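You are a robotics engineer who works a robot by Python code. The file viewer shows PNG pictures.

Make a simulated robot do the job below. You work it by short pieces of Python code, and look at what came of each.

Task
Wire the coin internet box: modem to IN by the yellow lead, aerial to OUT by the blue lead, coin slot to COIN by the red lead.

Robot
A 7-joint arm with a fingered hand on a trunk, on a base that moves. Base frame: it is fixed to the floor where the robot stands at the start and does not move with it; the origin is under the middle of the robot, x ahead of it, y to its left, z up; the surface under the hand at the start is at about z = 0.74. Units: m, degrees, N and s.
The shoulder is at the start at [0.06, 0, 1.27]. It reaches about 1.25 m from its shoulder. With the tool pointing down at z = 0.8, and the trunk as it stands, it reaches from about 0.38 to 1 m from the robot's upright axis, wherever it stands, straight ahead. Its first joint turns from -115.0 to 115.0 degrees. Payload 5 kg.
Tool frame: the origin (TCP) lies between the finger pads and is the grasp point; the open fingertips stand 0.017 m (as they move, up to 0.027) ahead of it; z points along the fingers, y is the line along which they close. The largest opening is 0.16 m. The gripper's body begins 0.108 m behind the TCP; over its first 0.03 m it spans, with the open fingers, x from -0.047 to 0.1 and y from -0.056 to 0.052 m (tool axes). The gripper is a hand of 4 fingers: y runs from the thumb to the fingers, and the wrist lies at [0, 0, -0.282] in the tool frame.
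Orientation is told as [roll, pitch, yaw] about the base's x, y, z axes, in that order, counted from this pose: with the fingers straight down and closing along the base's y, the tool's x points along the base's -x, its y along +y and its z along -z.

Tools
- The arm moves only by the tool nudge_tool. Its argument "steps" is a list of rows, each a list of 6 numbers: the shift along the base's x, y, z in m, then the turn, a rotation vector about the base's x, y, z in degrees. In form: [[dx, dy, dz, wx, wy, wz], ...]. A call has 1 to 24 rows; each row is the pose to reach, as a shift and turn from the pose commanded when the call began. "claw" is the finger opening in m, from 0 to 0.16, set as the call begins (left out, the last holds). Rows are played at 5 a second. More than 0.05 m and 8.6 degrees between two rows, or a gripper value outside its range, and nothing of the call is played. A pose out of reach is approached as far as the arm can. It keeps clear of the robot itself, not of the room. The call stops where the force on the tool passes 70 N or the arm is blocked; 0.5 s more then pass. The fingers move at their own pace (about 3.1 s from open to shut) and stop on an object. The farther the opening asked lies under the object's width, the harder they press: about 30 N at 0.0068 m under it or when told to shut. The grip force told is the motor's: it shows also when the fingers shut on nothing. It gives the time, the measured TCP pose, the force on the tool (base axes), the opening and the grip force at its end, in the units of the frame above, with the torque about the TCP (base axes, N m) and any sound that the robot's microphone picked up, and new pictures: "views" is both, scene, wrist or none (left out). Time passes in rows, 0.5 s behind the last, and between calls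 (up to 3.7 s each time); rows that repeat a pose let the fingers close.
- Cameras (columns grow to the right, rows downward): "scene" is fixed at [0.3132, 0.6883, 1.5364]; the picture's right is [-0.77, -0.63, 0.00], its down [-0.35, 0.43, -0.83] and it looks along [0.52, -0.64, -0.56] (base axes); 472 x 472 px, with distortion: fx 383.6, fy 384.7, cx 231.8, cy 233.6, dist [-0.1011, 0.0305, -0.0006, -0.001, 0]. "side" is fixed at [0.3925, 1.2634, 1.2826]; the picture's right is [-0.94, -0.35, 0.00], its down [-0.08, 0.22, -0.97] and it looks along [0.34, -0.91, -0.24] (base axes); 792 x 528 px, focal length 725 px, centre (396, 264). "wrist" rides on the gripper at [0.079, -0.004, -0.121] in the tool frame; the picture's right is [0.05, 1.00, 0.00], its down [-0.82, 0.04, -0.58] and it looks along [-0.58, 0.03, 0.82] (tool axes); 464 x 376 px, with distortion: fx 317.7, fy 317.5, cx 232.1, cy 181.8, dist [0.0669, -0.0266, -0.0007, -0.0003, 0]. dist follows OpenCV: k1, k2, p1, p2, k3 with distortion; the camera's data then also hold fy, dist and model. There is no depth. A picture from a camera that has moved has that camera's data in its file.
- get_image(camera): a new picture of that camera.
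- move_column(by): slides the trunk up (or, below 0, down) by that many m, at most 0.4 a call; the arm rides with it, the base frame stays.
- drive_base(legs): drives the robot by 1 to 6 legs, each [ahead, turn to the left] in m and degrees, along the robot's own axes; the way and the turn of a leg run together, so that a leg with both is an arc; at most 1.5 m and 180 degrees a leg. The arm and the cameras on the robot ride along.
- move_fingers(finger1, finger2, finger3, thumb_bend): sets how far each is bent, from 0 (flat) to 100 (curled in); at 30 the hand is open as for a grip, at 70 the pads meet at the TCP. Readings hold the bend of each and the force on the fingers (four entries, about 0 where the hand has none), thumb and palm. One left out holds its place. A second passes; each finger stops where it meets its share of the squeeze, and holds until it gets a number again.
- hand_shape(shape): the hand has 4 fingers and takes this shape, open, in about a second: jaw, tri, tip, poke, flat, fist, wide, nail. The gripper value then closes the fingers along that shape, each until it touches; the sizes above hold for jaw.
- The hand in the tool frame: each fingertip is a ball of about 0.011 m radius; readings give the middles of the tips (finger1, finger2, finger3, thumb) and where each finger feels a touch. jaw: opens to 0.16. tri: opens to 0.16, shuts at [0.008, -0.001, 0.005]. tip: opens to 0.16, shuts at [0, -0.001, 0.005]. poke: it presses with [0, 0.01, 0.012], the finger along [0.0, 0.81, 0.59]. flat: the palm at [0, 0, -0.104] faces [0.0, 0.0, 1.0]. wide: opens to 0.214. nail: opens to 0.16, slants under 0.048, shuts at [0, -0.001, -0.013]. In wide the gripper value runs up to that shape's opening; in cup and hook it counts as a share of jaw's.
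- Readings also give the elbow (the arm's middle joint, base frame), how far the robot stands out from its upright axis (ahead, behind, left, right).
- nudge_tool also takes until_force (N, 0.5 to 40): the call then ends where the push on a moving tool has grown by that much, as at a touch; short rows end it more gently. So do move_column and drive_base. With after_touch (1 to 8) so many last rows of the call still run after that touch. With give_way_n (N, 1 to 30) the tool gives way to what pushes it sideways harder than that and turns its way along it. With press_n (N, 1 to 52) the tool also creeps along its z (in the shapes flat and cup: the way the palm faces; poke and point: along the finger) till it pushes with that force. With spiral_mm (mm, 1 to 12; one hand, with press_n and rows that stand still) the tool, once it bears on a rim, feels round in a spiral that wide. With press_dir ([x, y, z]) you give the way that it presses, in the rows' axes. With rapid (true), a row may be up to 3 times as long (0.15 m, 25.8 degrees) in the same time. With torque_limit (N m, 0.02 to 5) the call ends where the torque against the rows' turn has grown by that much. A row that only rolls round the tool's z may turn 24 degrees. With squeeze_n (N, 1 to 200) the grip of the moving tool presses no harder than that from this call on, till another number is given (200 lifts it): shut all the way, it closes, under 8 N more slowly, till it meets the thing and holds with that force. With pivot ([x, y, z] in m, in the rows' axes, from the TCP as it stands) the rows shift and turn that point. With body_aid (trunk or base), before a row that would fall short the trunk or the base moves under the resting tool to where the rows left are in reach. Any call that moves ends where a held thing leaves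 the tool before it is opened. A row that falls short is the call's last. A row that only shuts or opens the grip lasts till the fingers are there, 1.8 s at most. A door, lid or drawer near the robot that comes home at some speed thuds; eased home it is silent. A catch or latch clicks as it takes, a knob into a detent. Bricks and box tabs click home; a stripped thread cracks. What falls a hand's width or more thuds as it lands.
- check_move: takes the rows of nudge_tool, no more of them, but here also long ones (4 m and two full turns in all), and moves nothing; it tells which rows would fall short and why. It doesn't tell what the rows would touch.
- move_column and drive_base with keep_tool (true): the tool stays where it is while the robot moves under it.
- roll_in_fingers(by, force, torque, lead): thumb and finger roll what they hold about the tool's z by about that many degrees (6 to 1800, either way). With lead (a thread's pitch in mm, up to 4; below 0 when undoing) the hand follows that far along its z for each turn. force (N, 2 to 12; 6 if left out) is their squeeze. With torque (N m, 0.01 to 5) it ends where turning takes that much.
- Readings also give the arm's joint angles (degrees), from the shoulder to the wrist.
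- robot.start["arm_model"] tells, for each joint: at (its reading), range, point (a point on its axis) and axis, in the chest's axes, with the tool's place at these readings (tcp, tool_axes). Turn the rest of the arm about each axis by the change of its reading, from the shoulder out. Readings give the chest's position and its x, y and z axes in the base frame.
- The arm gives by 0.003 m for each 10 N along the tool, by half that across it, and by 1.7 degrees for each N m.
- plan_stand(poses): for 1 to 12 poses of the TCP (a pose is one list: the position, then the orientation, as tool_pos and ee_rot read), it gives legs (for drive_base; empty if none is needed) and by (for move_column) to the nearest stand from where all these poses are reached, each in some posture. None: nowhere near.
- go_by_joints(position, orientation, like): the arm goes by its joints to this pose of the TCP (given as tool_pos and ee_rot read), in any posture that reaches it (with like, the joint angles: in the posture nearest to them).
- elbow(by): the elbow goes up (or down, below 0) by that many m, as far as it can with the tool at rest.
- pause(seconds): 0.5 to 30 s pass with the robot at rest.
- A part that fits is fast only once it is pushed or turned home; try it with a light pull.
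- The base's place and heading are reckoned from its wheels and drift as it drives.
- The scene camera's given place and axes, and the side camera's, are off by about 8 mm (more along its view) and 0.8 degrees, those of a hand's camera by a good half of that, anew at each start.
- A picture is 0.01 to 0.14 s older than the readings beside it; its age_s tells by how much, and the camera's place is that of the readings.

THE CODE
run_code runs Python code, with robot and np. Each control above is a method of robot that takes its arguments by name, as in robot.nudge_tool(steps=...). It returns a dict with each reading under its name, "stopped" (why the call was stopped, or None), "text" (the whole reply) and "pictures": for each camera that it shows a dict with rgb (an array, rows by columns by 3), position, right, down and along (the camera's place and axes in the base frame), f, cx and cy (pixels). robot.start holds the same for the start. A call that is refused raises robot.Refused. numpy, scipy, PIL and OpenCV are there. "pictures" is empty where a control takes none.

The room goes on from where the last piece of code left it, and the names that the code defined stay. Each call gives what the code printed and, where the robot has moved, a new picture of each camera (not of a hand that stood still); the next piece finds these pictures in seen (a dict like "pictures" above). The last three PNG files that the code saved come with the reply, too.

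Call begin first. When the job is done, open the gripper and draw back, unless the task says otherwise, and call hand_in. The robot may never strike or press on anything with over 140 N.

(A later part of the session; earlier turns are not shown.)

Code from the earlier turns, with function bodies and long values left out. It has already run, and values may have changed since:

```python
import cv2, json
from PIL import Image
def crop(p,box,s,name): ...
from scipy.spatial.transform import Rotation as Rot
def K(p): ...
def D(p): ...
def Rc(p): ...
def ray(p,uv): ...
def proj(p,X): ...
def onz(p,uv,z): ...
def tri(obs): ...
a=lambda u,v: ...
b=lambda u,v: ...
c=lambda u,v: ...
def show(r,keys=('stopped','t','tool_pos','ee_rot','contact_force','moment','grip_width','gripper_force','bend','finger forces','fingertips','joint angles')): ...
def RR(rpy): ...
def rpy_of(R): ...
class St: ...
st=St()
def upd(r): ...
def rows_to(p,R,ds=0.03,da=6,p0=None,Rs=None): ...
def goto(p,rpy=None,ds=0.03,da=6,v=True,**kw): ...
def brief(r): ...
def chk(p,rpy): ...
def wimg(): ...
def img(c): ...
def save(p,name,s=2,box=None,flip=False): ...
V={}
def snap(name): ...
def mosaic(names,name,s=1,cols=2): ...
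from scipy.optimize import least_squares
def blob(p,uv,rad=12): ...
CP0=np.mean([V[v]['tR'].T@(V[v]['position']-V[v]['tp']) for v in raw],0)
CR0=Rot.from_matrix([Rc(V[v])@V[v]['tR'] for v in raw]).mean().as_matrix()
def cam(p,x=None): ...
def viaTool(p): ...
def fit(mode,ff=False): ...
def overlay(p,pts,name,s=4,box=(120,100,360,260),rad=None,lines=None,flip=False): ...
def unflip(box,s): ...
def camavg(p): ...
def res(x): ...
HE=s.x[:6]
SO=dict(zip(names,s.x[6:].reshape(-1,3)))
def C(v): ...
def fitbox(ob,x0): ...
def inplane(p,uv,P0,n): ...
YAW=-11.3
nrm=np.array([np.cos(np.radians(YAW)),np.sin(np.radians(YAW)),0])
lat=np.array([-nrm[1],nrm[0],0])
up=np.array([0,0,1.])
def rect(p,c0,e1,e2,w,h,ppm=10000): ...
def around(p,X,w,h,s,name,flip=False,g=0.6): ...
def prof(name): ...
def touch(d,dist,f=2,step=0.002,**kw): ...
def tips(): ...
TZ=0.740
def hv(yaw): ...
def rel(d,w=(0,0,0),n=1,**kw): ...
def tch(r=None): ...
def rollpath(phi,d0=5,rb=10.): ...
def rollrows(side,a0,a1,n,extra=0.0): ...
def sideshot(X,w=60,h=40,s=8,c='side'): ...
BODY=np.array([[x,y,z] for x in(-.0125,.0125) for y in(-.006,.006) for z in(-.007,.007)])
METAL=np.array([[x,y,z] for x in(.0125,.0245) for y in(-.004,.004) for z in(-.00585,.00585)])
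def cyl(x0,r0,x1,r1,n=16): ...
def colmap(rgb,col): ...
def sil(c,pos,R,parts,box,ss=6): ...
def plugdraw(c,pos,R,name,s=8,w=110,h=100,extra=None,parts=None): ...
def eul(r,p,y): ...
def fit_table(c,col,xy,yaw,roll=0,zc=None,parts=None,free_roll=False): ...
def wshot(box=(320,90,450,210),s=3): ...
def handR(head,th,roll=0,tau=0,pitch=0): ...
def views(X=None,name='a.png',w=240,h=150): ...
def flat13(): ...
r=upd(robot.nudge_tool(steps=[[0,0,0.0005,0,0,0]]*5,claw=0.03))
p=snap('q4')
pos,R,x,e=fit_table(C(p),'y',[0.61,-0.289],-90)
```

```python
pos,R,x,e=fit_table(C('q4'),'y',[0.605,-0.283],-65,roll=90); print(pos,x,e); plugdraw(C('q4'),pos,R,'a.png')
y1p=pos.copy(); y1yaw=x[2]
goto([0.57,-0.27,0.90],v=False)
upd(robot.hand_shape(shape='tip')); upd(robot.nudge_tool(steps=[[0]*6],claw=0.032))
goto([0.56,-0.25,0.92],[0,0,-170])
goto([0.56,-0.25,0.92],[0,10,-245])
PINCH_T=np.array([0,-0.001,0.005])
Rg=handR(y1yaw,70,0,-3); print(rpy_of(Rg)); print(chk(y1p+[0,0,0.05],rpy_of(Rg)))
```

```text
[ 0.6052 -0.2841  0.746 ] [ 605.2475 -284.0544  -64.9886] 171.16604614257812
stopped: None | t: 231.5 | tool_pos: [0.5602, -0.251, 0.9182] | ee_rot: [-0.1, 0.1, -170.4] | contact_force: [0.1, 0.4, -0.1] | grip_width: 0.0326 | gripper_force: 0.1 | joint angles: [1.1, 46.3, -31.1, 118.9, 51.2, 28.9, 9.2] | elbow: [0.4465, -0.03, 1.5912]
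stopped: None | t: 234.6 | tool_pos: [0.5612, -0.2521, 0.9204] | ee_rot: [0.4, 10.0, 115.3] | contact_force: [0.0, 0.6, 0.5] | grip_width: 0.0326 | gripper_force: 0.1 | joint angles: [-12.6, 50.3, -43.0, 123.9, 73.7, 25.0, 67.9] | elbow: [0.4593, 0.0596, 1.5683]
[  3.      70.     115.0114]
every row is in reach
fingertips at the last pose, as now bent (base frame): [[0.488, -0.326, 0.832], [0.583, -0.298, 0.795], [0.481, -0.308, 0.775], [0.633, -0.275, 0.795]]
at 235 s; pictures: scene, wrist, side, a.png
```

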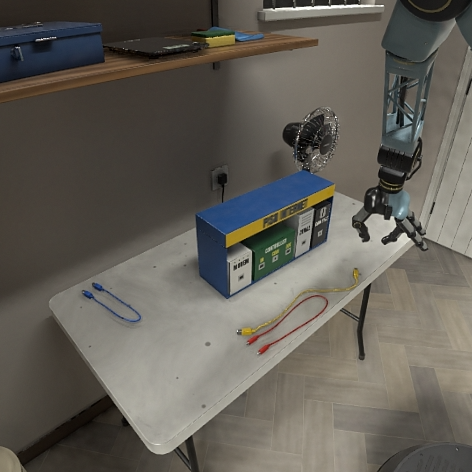

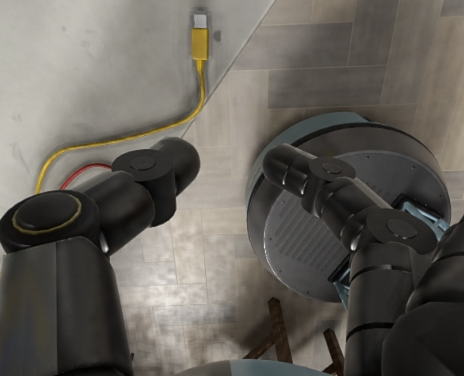

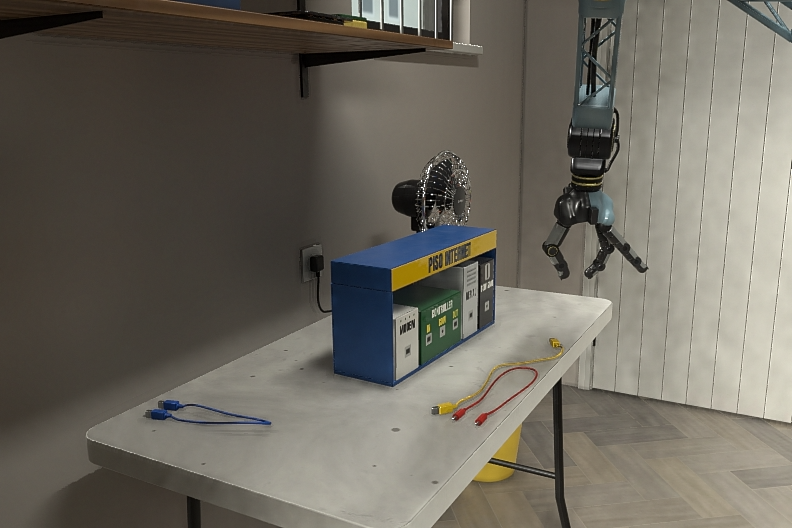

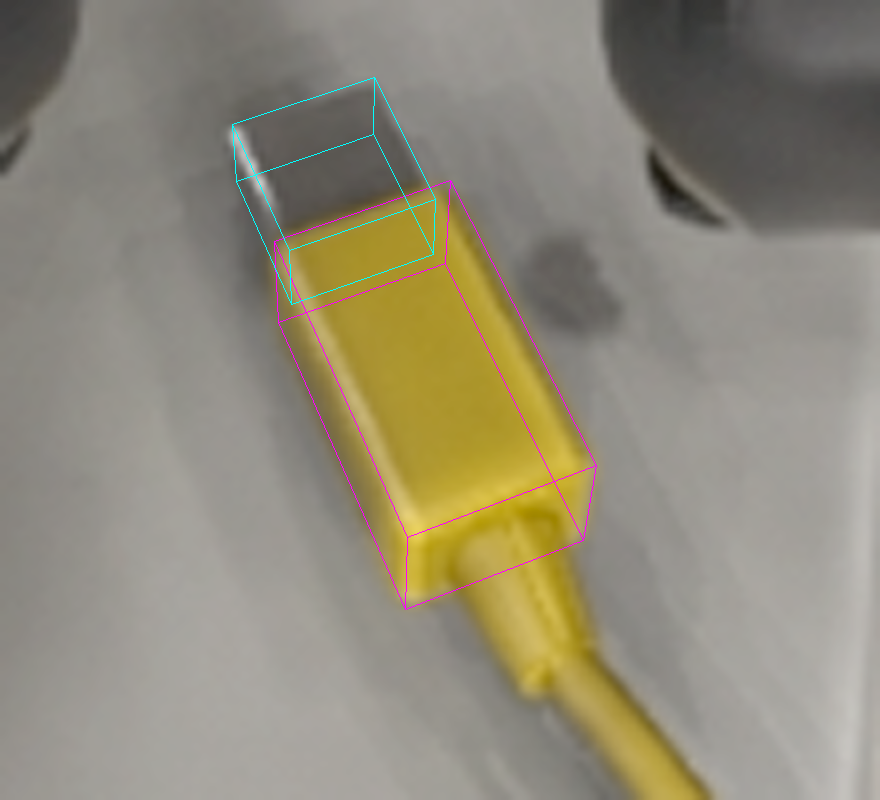

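```python
g=y1p-hv(y1yaw)*0.007; g[2]=TZ+0.013
goto(g-Rg@PINCH_T+[0,0,0.10],Rg)
goto(g-Rg@PINCH_T+[0,0,0.025],Rg,ds=0.02); p=snap('q5')
pos,R,x,e=fit_table(C(p),'y',y1p[:2],y1yaw,roll=90); print(pos,x,e); plugdraw(C(p),pos,R,'a.png'); print(tips())
around(img('side'),st.p,200,140,5,'b.png')
```

```text
stopped: None | t: 238.0 | tool_pos: [0.5984, -0.2728, 0.8559] | ee_rot: [2.6, 69.8, 115.0] | contact_force: [0.1, -0.3, 0.7] | grip_width: 0.0325 | gripper_force: 0.0 | joint angles: [-2.3, 69.1, -5.7, 121.7, 63.1, -69.4, 101.8] | elbow: [0.5428, 0.0153, 1.412]
stopped: None | t: 239.2 | tool_pos: [0.6004, -0.275, 0.7796] | ee_rot: [2.9, 70.1, 114.4] | contact_force: [-0.1, 0.8, -0.6] | grip_width: 0.0325 | gripper_force: 0.1 | joint angles: [-1.8, 78.3, -5.0, 113.8, 64.1, -70.4, 102.8] | elbow: [0.5578, 0.0136, 1.3332]
[ 0.6055 -0.2849  0.746 ] [ 605.5044 -284.872   -64.5478] 135.02037048339844
[[ 0.4824 -0.3173  0.8141]
 [ 0.5786 -0.2898  0.7779]
 [ 0.4758 -0.2987  0.7584]
 [ 0.6284 -0.2679  0.7775]]
at 240 s; pictures: scene, wrist, side, a.png, b.png
```

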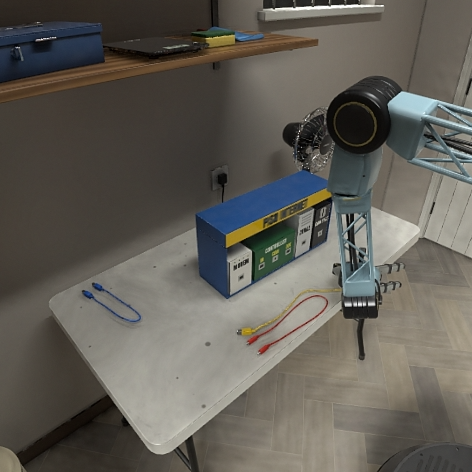

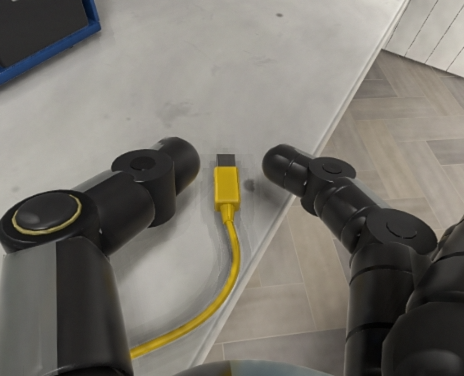

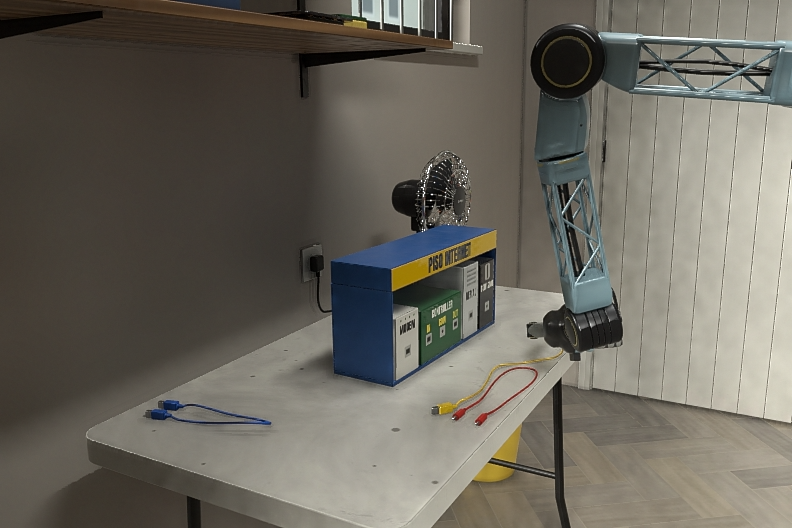

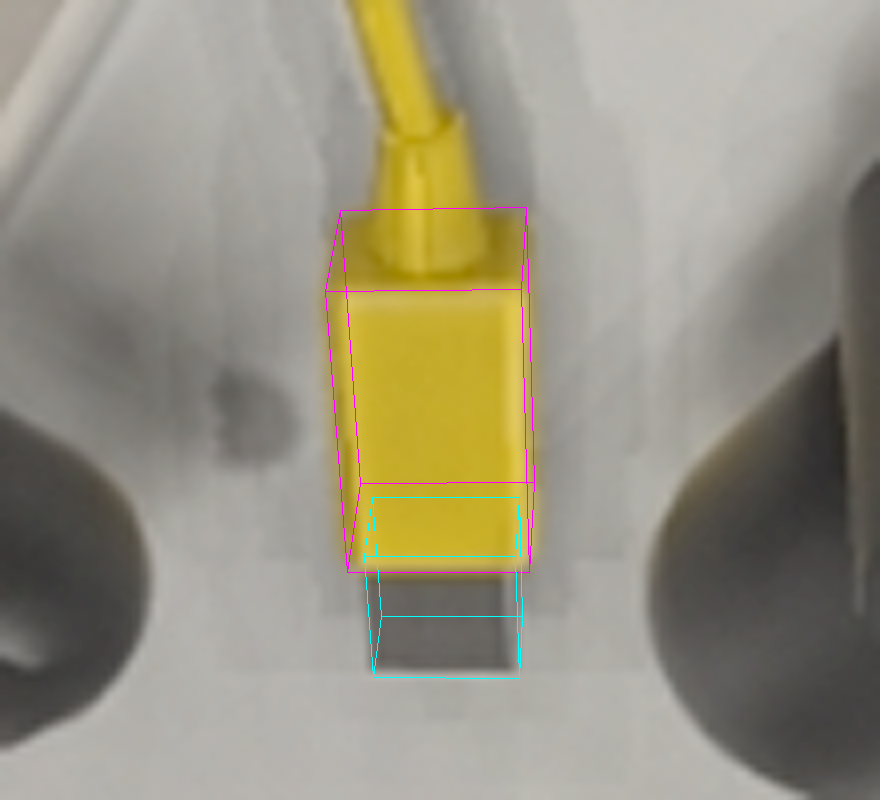

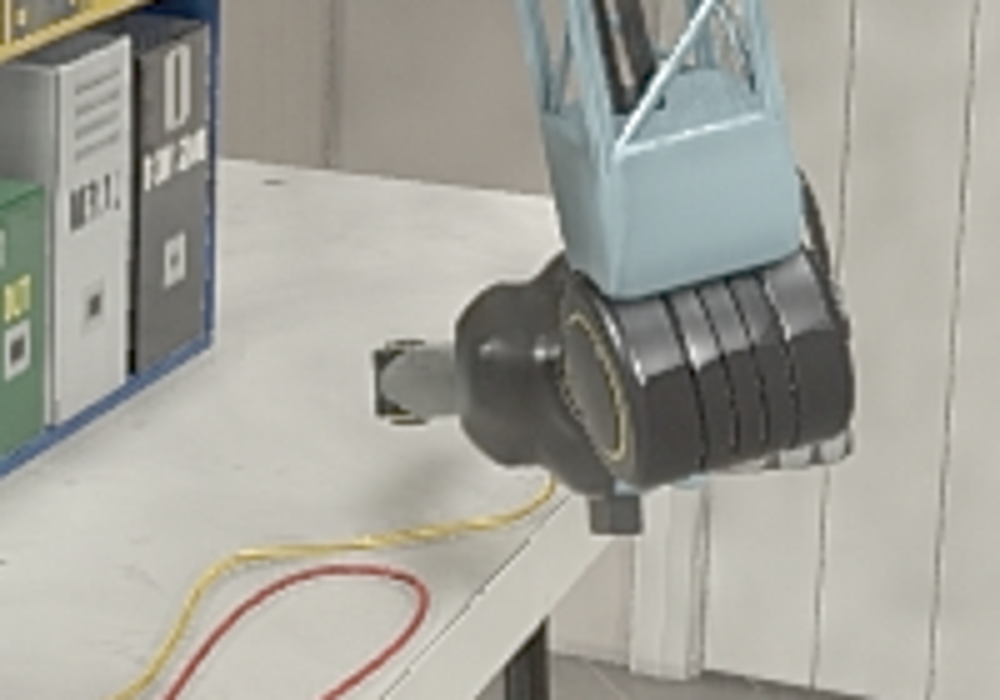

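```python
rel([-0.0005,0,-0.014],n=2)
r=touch([0,0,-1],0.018,2,0.001); show(r); print(tch()); print(tips())
p=snap('q6'); print(tch(), st.r['finger forces'])
pos,R,x,e=fit_table(C(p),'y',y1p[:2],y1yaw,roll=90); print(pos,x,e)
c=C(p); pts=[]
for i,rr in ((1,0.0105),(3,0.0125)):
    X=tips()[i]; pts.append((proj(c,X)[0],(0,255,0),rr*317/((X-c['position'])@c['along'])))
overlay(c,pts,'a.png',6,(160,100,310,230))
print(R.T@(tips()[1]-pos),R.T@(tips()[3]-pos))
```

```text
stopped: stopped in row 14: the force on the tool changed by as much as was asked; the commanded pose now lies on the row's line, as far along as the tool got | t: 243.6 | tool_pos: [0.5988, -0.2734, 0.7547] | ee_rot: [2.7, 70.0, 114.4] | contact_force: [0.6, 0.3, 0.7] | moment: [0.02, -0.06, 0.0] | grip_width: 0.0325 | gripper_force: 0.1 | bend: [1.0, 62.0, 1.0, 62.0] | finger forces: [0.0, 0.1, 0.0, 0.0, 1.3, 0.0] | fingertips: [[0.0292, 0.1257, -0.015], [0.0002, 0.0256, 0.0062], [-0.0299, 0.124, -0.0145], [0.0, -0.0288, 0.0041]] | joint angles: [-1.7, 81.2, -4.7, 111.4, 64.2, -70.7, 103.2]
['touch: [-, -, -, [-0.009, -0.031, 0.0155]]', "stopped in row 14: the force on the tool changed by as much as was asked; the commanded pose now lies on the row's line, as far along as the tool got"]
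[[ 0.4811 -0.3162  0.7893]
 [ 0.5772 -0.2884  0.7532]
 [ 0.4745 -0.2976  0.7336]
 [ 0.6269 -0.2663  0.7528]]
['mean force: [0.03, -0.07, 0.69]', 'touch: [-, -, -, [-0.0097, -0.0309, 0.015]]'] [0.0, 0.0, 0.0, 0.0, 0.9, 0.0]
[ 0.6055 -0.2849  0.746 ] [ 605.5314 -284.9445  -64.341 ] 139.80882263183594
[-0.0091  0.0072  0.0272] [-0.0075  0.0068 -0.0272]
at 244 s; pictures: scene, wrist, side, a.png
```

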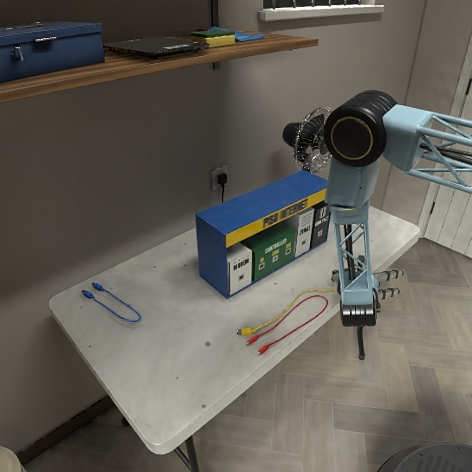

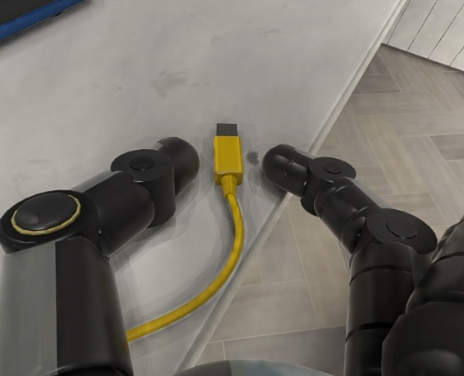

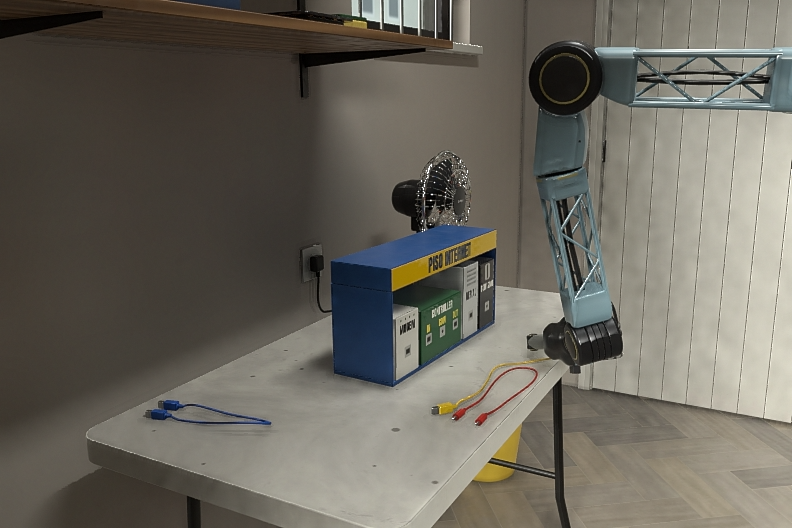

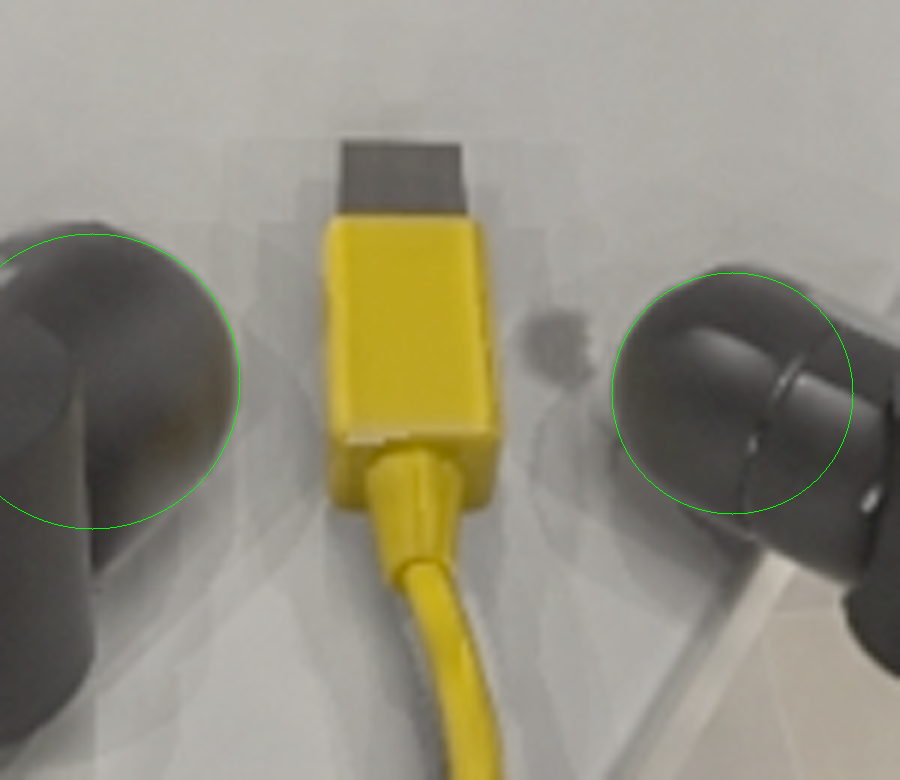

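```python
a_=hv(y1yaw)
rel(a_*0.0015+[0,0,0.0003],w=a_*2.0,n=2)
r=upd(robot.nudge_tool(steps=[[0]*6]*8,claw=0.0,squeeze_n=6,press_n=2,press_dir=[0,0,-1])); show(r); print(tch()); print(tips())
WB=(160,100,300,220); ims=[wshot(WB)]
r=rel([0,0,0.016],n=4); show(r); print(tch()); ims.append(wshot(WB))
r=upd(robot.nudge_tool(steps=[[0]*6]*8,claw=0.0,squeeze_n=15)); show(r); print(tch()); ims.append(wshot(WB))
mosaic(ims,'a.png',1,3)
```

```text
stopped: None | t: 248.9 | tool_pos: [0.5988, -0.2735, 0.7543] | ee_rot: [-2.9, 70.0, 109.0] | contact_force: [-0.9, -0.1, 1.6] | moment: [-0.01, 0.02, -0.01] | grip_width: 0.0131 | gripper_force: 3.0 | bend: [14.0, 67.0, 15.0, 66.0] | finger forces: [0.1, 3.0, 0.0, 0.0, 3.6, 0.0] | fingertips: [[0.0304, 0.1102, -0.0034], [0.0002, 0.0159, 0.006], [-0.0308, 0.1103, -0.0035], [0.0002, -0.0186, 0.0043]] | joint angles: [-1.4, 81.4, -4.7, 111.5, 63.2, -71.2, 105.5]
['mean force: [-0.29, -0.23, 1.98]', 'touch: [-, [0.0001, 0.0071, 0.0063], -, [-0.0021, -0.0094, 0.0062]]']
[[ 0.4986 -0.3212  0.7821]
 [ 0.5862 -0.2847  0.7522]
 [ 0.4917 -0.3013  0.7246]
 [ 0.6176 -0.2704  0.7533]]
stopped: None | t: 250.2 | tool_pos: [0.6009, -0.2745, 0.7685] | ee_rot: [-2.7, 70.0, 109.2] | contact_force: [0.2, 0.5, -0.6] | moment: [0.03, 0.02, -0.01] | grip_width: 0.0105 | gripper_force: 3.6 | bend: [15.0, 67.0, 14.0, 67.0] | finger forces: [0.0, 3.0, 0.0, 0.0, 3.0, 0.1] | fingertips: [[0.0296, 0.1091, -0.0033], [0.0002, 0.0161, 0.0069], [-0.0299, 0.1097, -0.0034], [0.0002, -0.0186, 0.0043]] | joint angles: [-1.3, 79.6, -4.8, 113.1, 63.0, -71.0, 105.3]
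['touch: [-, [-0.0003, 0.0071, 0.0062], -, [-0.0002, -0.0089, 0.0054]]']
stopped: None | t: 252.1 | tool_pos: [0.601, -0.2745, 0.7685] | ee_rot: [-2.8, 70.0, 109.1] | contact_force: [-0.1, -0.9, -0.4] | moment: [-0.04, 0.02, -0.01] | grip_width: 0.0108 | gripper_force: 15.2 | bend: [27.0, 68.0, 27.0, 67.0] | finger forces: [0.0, 12.7, 0.1, 0.1, 12.7, 0.0] | fingertips: [[0.0298, 0.0953, 0.0045], [-0.0003, 0.0148, 0.0059], [-0.0297, 0.0957, 0.0051], [-0.0004, -0.0167, 0.0039]] | joint angles: [-1.4, 79.6, -4.8, 113.0, 63.1, -71.0, 105.3]
['mean force: [0.16, -0.03, 0.02]', 'touch: [-, [-0.0001, 0.0069, 0.005], -, [0.0006, -0.0084, 0.0041]]']
at 252 s; pictures: scene, wrist, side, a.png
```

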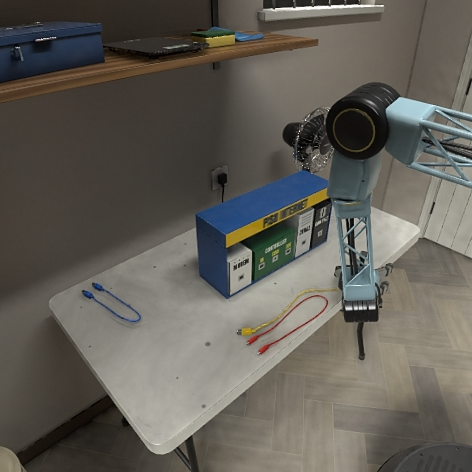

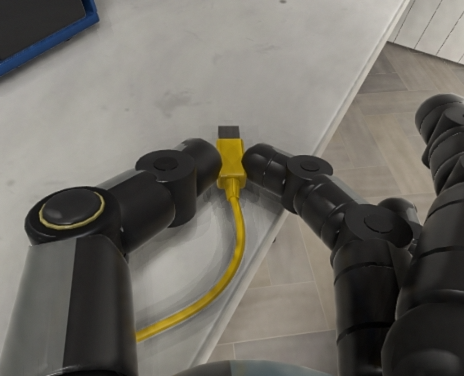

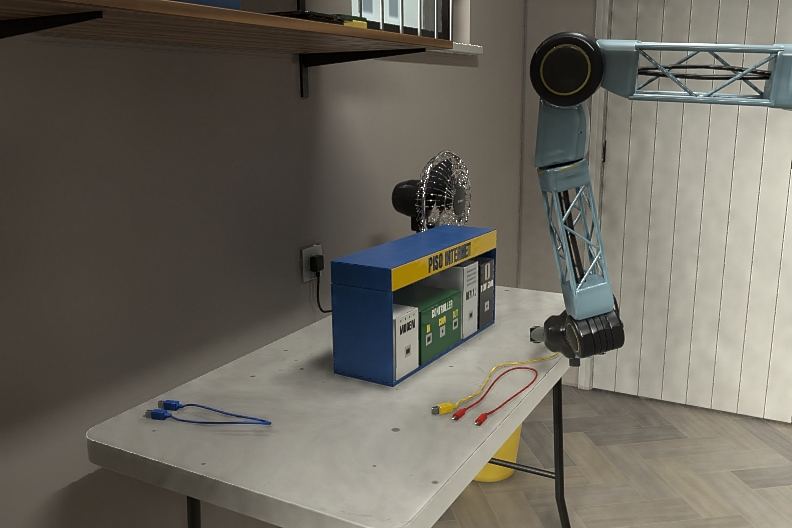

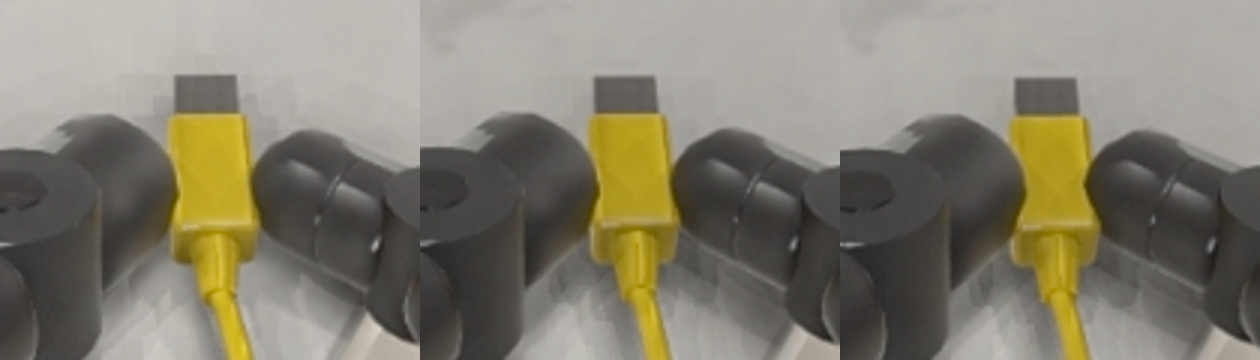

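```python
flat13(); show(st.r)
SW=np.array([[1,0,0],[0,0,1],[0,1,0.]])
BW=BODY@SW; MW=METAL@SW
def toolcam(p):
    q=dict(p); q['position']=CP0+HE[:3]; q['right'],q['down'],q['along']=Rot.from_rotvec(HE[3:]).as_matrix()@CR0; return q
def grid(p,box,name,s=8,g=0.7,step=10):
    im=cv2.resize(p['rgb'][box[1]:box[3],box[0]:box[2]],None,fx=s,fy=s,interpolation=cv2.INTER_CUBIC); im=(255*(im/255.)**g).astype(np.uint8)
    Image.fromarray(im).save(name); return lambda u,v:(box[0]+(u+.5)/s-.5,box[1]+(v+.5)/s-.5)
Rclose=RR([-2.9,70.0,109.0])
goto(st.p+[0,0,0.05],ds=0.015,v=False)
p=snap('i1'); G=grid(p,(190,110,275,215),'a.png',9)
```

```text
stopped: None | t: 257.1 | tool_pos: [0.601, -0.2745, 0.7685] | ee_rot: [-2.8, 70.0, 109.1] | contact_force: [-0.1, 0.1, 0.2] | moment: [0.0, -0.01, 0.03] | grip_width: 0.1251 | gripper_force: 13.0 | bend: [7.0, 68.0, 7.0, 67.0] | finger forces: [0.0, 13.0, 0.0, 0.0, 13.0, 0.1] | fingertips: [[0.0297, 0.1188, -0.01], [-0.0003, 0.0148, 0.0059], [-0.0301, 0.1182, -0.0097], [-0.0004, -0.0167, 0.0039]] | joint angles: [-1.4, 79.6, -4.8, 113.0, 63.1, -71.0, 105.3]
at 259 s; pictures: scene, wrist, side, a.png
```

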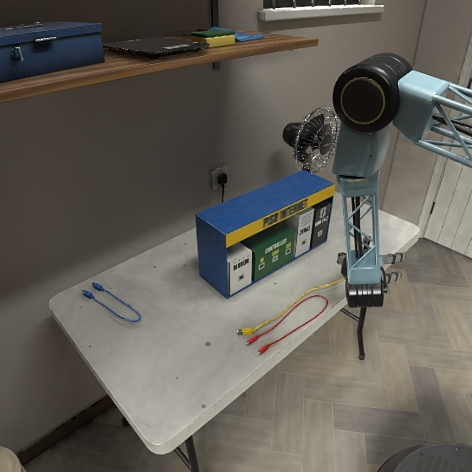

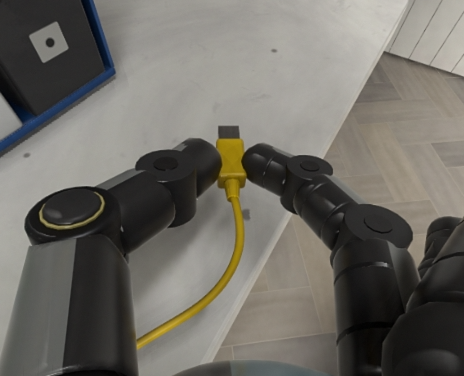

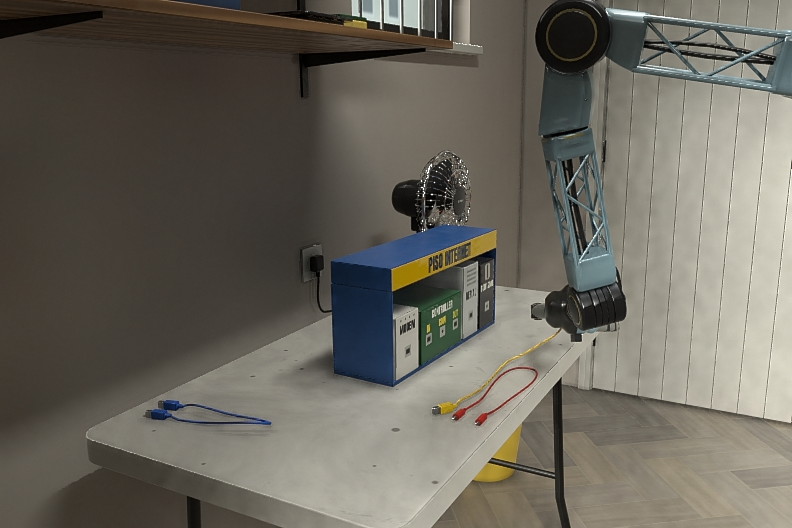

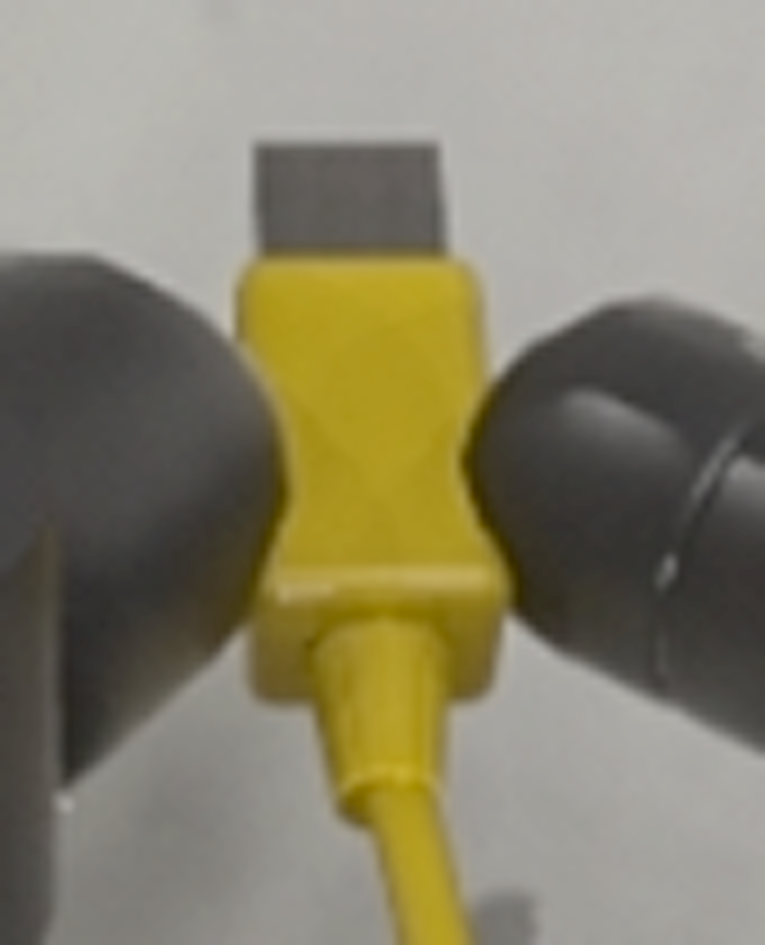

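```python
def feats(xn=0.024,L=0.0122,w=0.0069,h=0.0058,wn=0.00585,hn=0.004):
    return np.array([[xn,wn,hn],[xn,-wn,hn],[L,w,h],[L,-w,h],[-L,w,h],[-L,-w,h],[-L,w,-h],[-L,-w,-h]])
g6=lambda u,v:(160+(u+.5)/6-.5,100+(v+.5)/6-.5)
uv6=np.array([g6(*q) for q in [(341,141),(461,143),(324,213),(484,215),(329,438),(501,440),(331,510),(495,512)]])
def r6(x): return (proj(C('q6'),np.r_[x[:2],0.746]+feats(*x[3:8])@eul(0,0,x[2]).T)-uv6).ravel()
s=least_squares(r6,[0.6055,-0.285,-64.5,0.024,0.0122,0.0069,0.0058,0.00585],x_scale='jac'); print(s.x,np.abs(s.fun).max()); DIM=s.x[3:8]
def fit_hand(uv,R0h,p0h,sig_ang=2.,sig_z=0.001,F=None):
    F=feats(*DIM) if F is None else F; tc=toolcam(V['s1']); ok=[i for i,q in enumerate(uv) if q is not None]; U=np.array([uv[i] for i in ok])
    def pose(x): return p0h+R0h@x[:3],R0h@eul(*x[3:6])
    def res(x):
        p_,R_=pose(x); return np.r_[(proj(tc,p_+F[ok]@R_.T)-U).ravel()/0.4,x[2]/sig_z,x[3]/sig_ang,x[4]/sig_ang]
    s=least_squares(res,np.zeros(6),x_scale=[1e-3]*3+[1]*3); print('fit',s.x[:3]*1000,s.x[3:],np.abs(s.fun).max()); return pose(s.x)
R0h=Rclose.T@eul(0,0,-64.5); p0h=PINCH_T+R0h@np.array([0.007,0,-0.0066])
uv=[G(*q) for q in [(255,144),(439,144),(235,257),(483,257),(250,590),(510,590),(250,703),(497,703)]]
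ph,Rh=fit_hand(uv,R0h,p0h); print(ph,Rh)
XN=0.025
def plug_goal(sock,gap,dl=0,dz=0,dR=np.eye(3)):
    Rw=eul(0,0,YAW)@dR; Rt=Rw@Rh.T
    nose=SO[sock]-nrm*gap+lat*dl+up*dz
    return nose-Rt@(ph+Rh[:,0]*XN),Rt
pg,Rt=plug_goal('modem',0.03); print(pg,rpy_of(Rt)); print(chk(pg,rpy_of(Rt)))
```

```text
[  0.6055  -0.2851 -64.8527   0.0232   0.0127   0.0073   0.0054   0.0057] 0.5966229880306173
fit [-0.4692 -0.8154  0.561 ] [ 0.6977  0.8639 -0.0947] 1.2983883153655285
[-0.0034 -0.0005  0.0132] [[ 0.3257 -0.0266  0.9451]
 [-0.0639 -0.9979 -0.0061]
 [ 0.9433 -0.0584 -0.3267]]
[0.78   0.0206 0.8063] [ -1.0728  70.9273 164.022 ]
every row is in reach
fingertips at the last pose, as now bent (base frame): [[0.75, -0.094, 0.836], [0.782, 0.006, 0.803], [0.732, -0.087, 0.78], [0.788, 0.037, 0.804]]
at 259 s; pictures: scene, wrist, side
```

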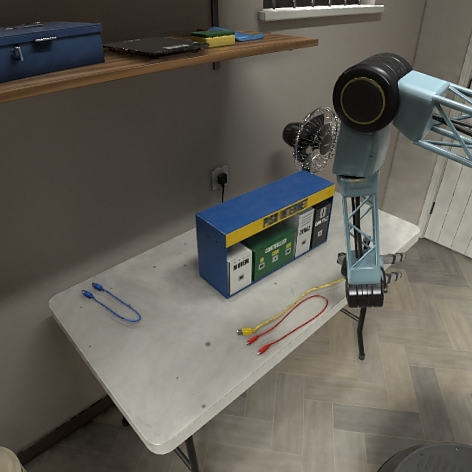

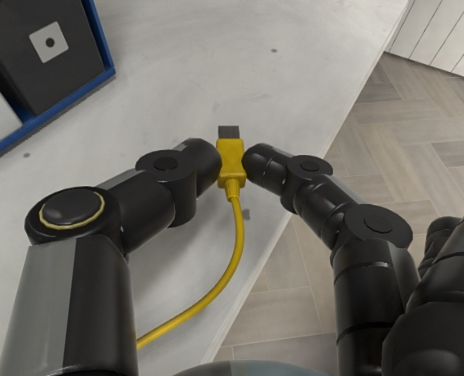

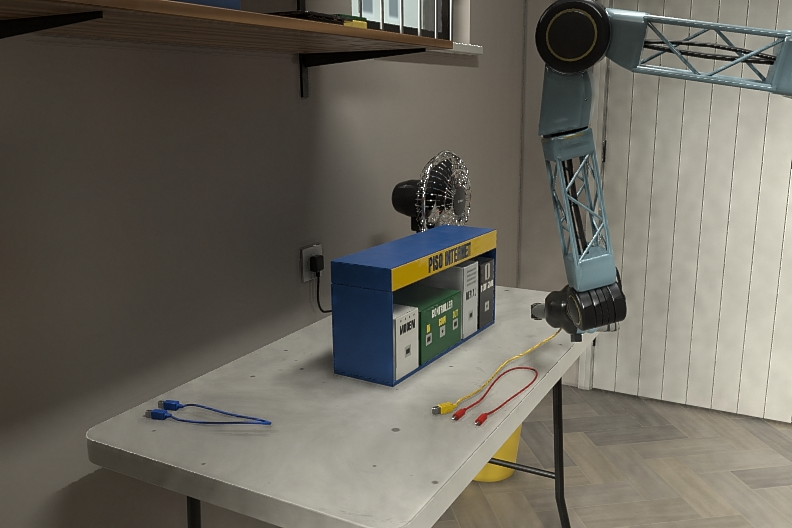

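```python
Rmid=Rot.from_rotvec([0,0,np.radians(-22)]).as_matrix()@Rt
goto([0.68,-0.12,0.85],Rmid,ds=0.02,da=4,v=False)
goto(pg-nrm*0.03+[0,0,0.02],Rt,ds=0.02,da=4,v=False)
goto(pg,Rt,ds=0.01); p=snap('i2'); views(np.array([0.72,0.0,0.78]))
```

```text
stopped: None | t: 264.6 | tool_pos: [0.7803, 0.0202, 0.8069] | ee_rot: [-1.4, 71.0, 164.2] | contact_force: [0.0, 0.2, 0.0] | grip_width: 0.125 | gripper_force: 12.6 | joint angles: [-18.3, 75.5, -7.6, 113.1, 27.0, -74.7, 101.5] | elbow: [0.5307, 0.1483, 1.3589]
at 265 s; pictures: scene, wrist, side, a.png
```

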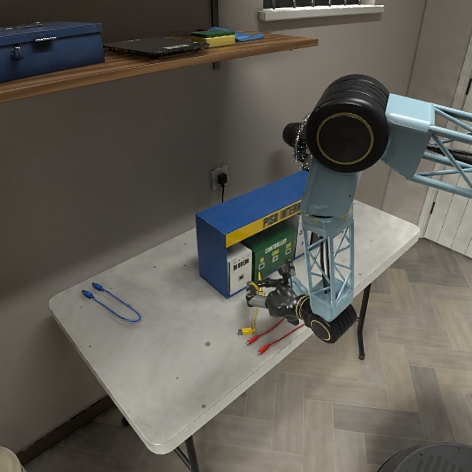

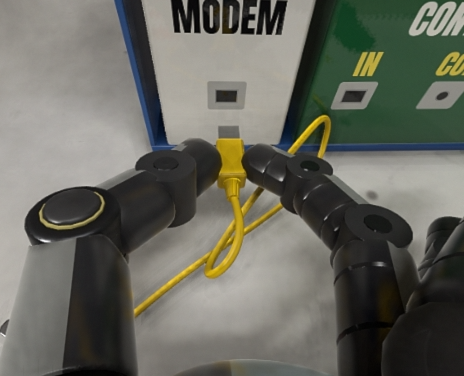

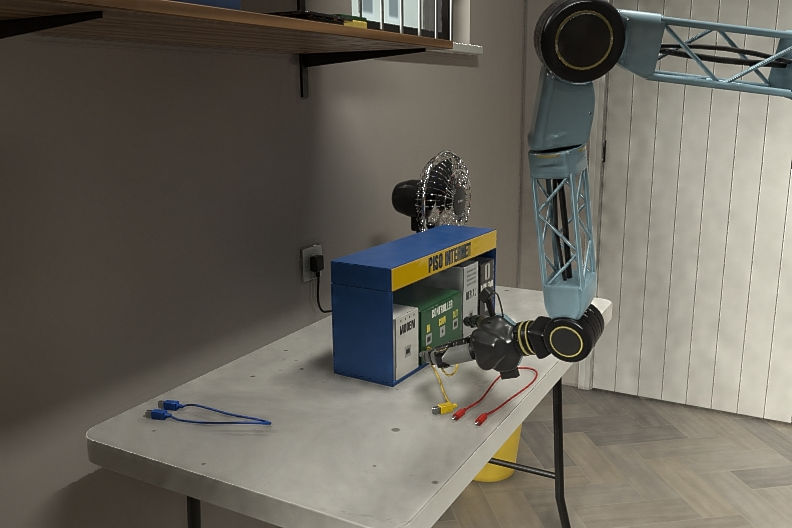

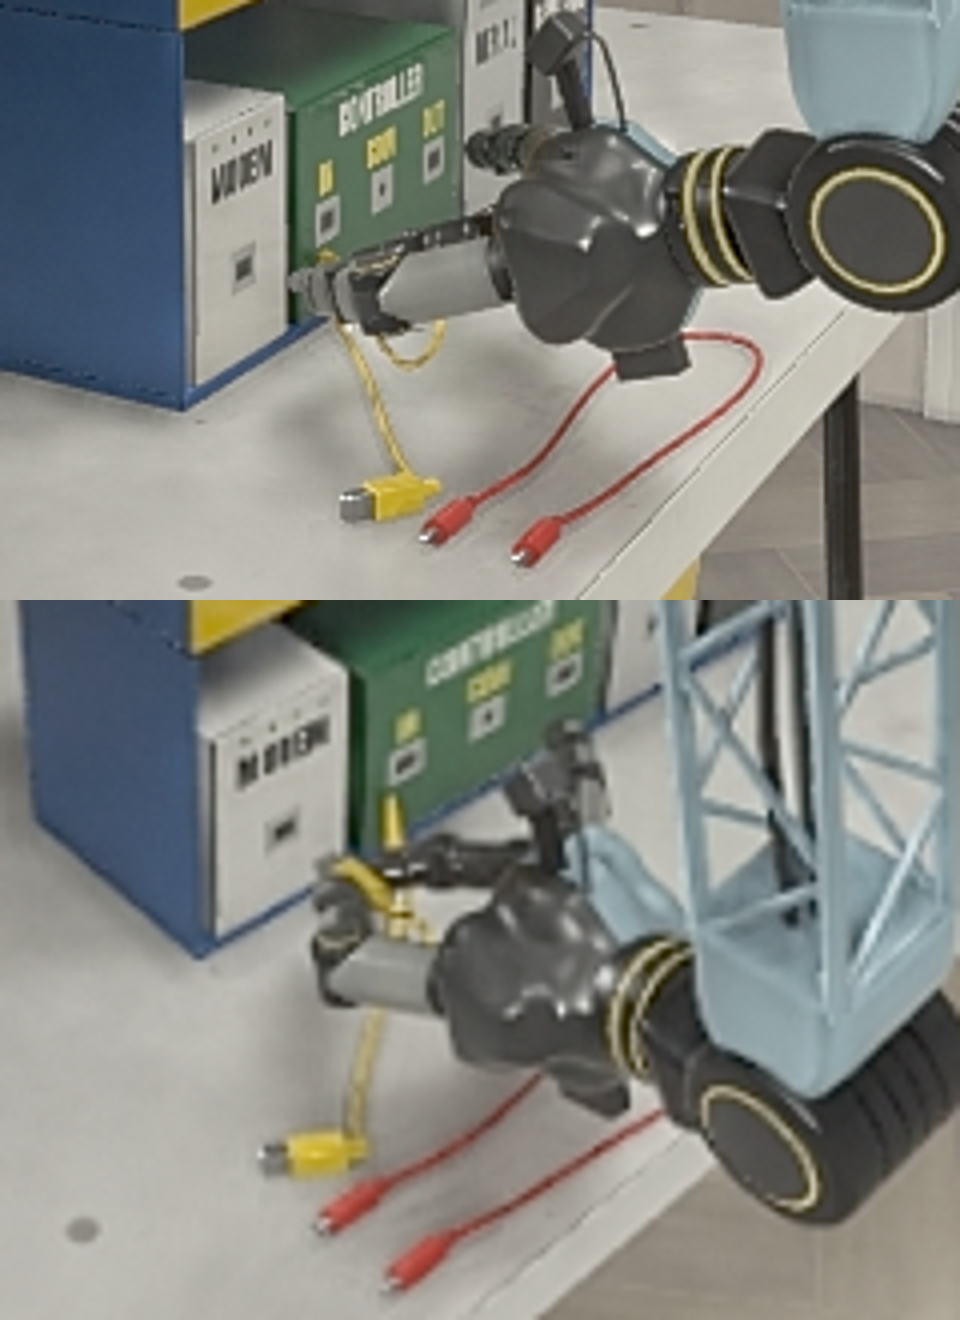

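```python
def sockoff(p,sock,rad=18):
    c=C(p); uv0=proj(c,SO[sock])[0]; uv,ar=blob(p,uv0,rad); X=inplane(c,uv,SO[sock],nrm)
    Rt_=Rc(camavg(p)).T@CR0; pt=camavg(p)['position']-Rt_@CP0
    nose=pt+Rt_@(ph+Rh[:,0]*XN); d=X-nose
    print('uv',uv,'pred',uv0,'area',ar,'to go: gap,left,up (mm)',np.array([d@nrm,d@lat,d[2]])*1000,'plug rpy',Rot.from_matrix(eul(0,0,YAW).T@Rt_@Rh).as_euler('xyz',degrees=True)); return d
d=sockoff(V['i2'],'modem')
rel(d-nrm*0.016,n=3); p=snap('i3'); d=sockoff(p,'modem')
rel(d-nrm*0.004,n=3); p=snap('i4'); grid(p,(170,80,310,200),'a.png',7)
```

```text
uv [225.8462  95.712 ] pred [225.9177  97.1681] area 241.19444444444446 to go: gap,left,up (mm) [29.2094  0.0761 -0.5714] plug rpy [0.1438 0.0947 0.4385]
uv [227.7663 110.0516] pred [227.977  112.5417] area 248.11111111111111 to go: gap,left,up (mm) [14.5614 -0.4987  0.8781] plug rpy [0.1056 0.1032 0.4092]
at 268 s; pictures: scene, wrist, side, a.png
```

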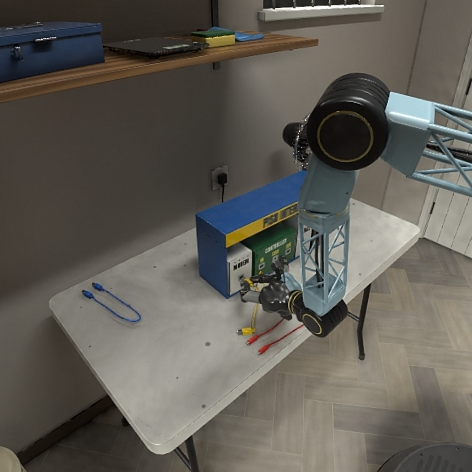

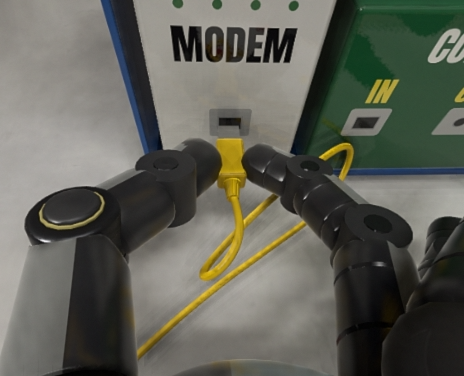

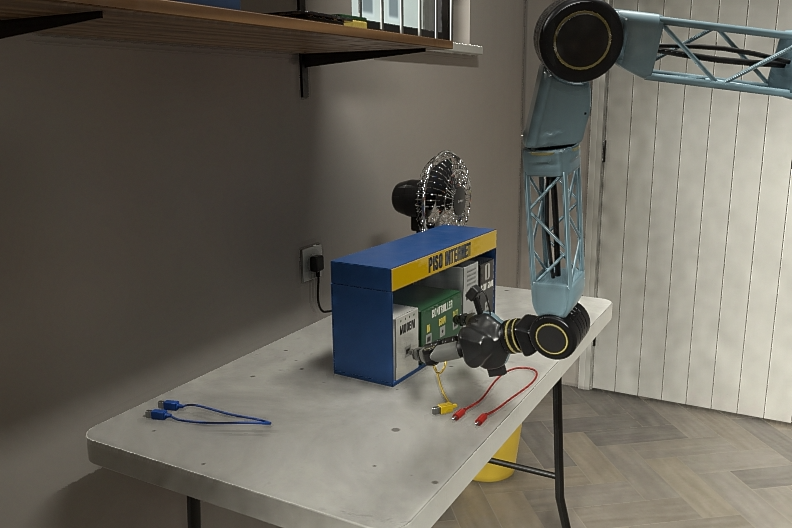

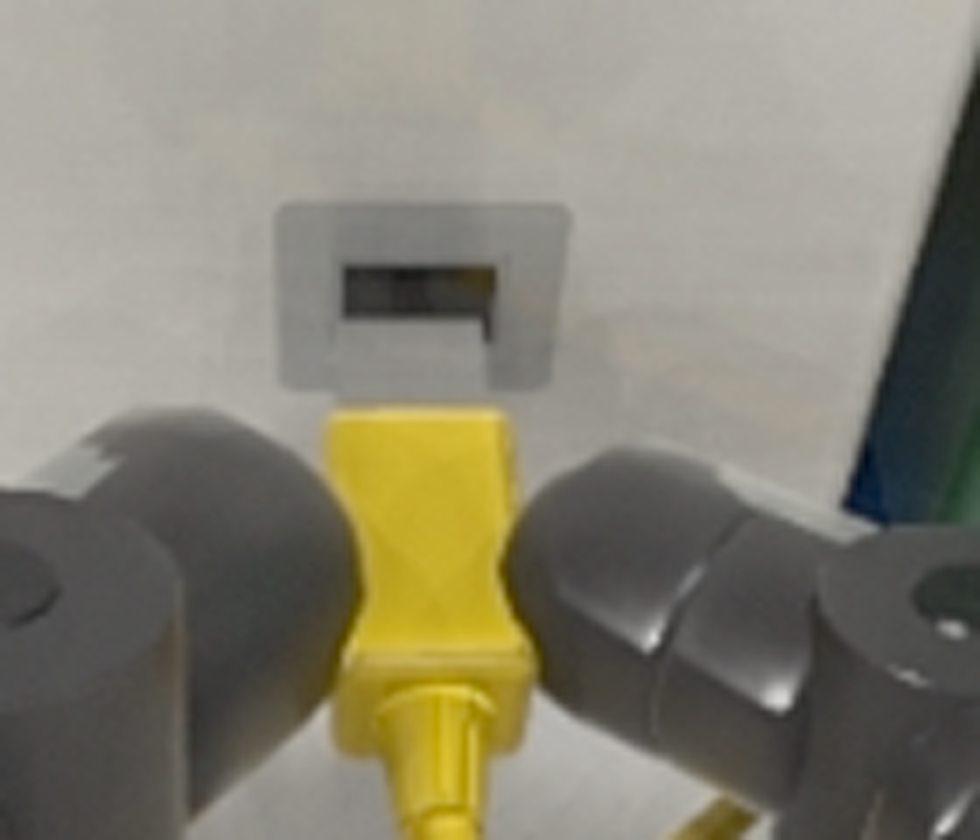

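```python
def depth(sock): 
    nose=st.p+st.R@(ph+Rh[:,0]*XN); d=nose-SO[sock]; return np.round(np.array([d@nrm,d@lat,d[2]])*1000,1)
def loc(v): v=np.array(v); return np.round([v@nrm,v@lat,v[2]],2)
rel(-lat*0.0006)
r=touch(nrm,0.016,3,0.001); print(depth('modem'),loc(r['contact_force']),r['finger forces'],tch())
p=snap('i5'); print(depth('modem'),tch()); grid(p,(170,80,310,200),'a.png',7)
```

```text
[ 4.9  1.1 -0.1] [ 0.33  0.88 -0.8 ] [0.1, 13.2, 0.1, 0.0, 13.0, 0.1] ['touch: [-, [0.0005, 0.0067, 0.0046], -, [0.0, -0.0078, 0.0039]]', "stopped in row 11: the force on the tool changed by as much as was asked; the commanded pose now lies on the row's line, as far along as the tool got"]
[ 4.9  1.2 -0.1] ['mean force: [-0.38, -0.19, 0.19]', 'touch: [-, [0.0002, 0.0077, 0.0048], -, [0.0001, -0.0076, 0.0041]]']
at 272 s; pictures: scene, wrist, side, a.png
```

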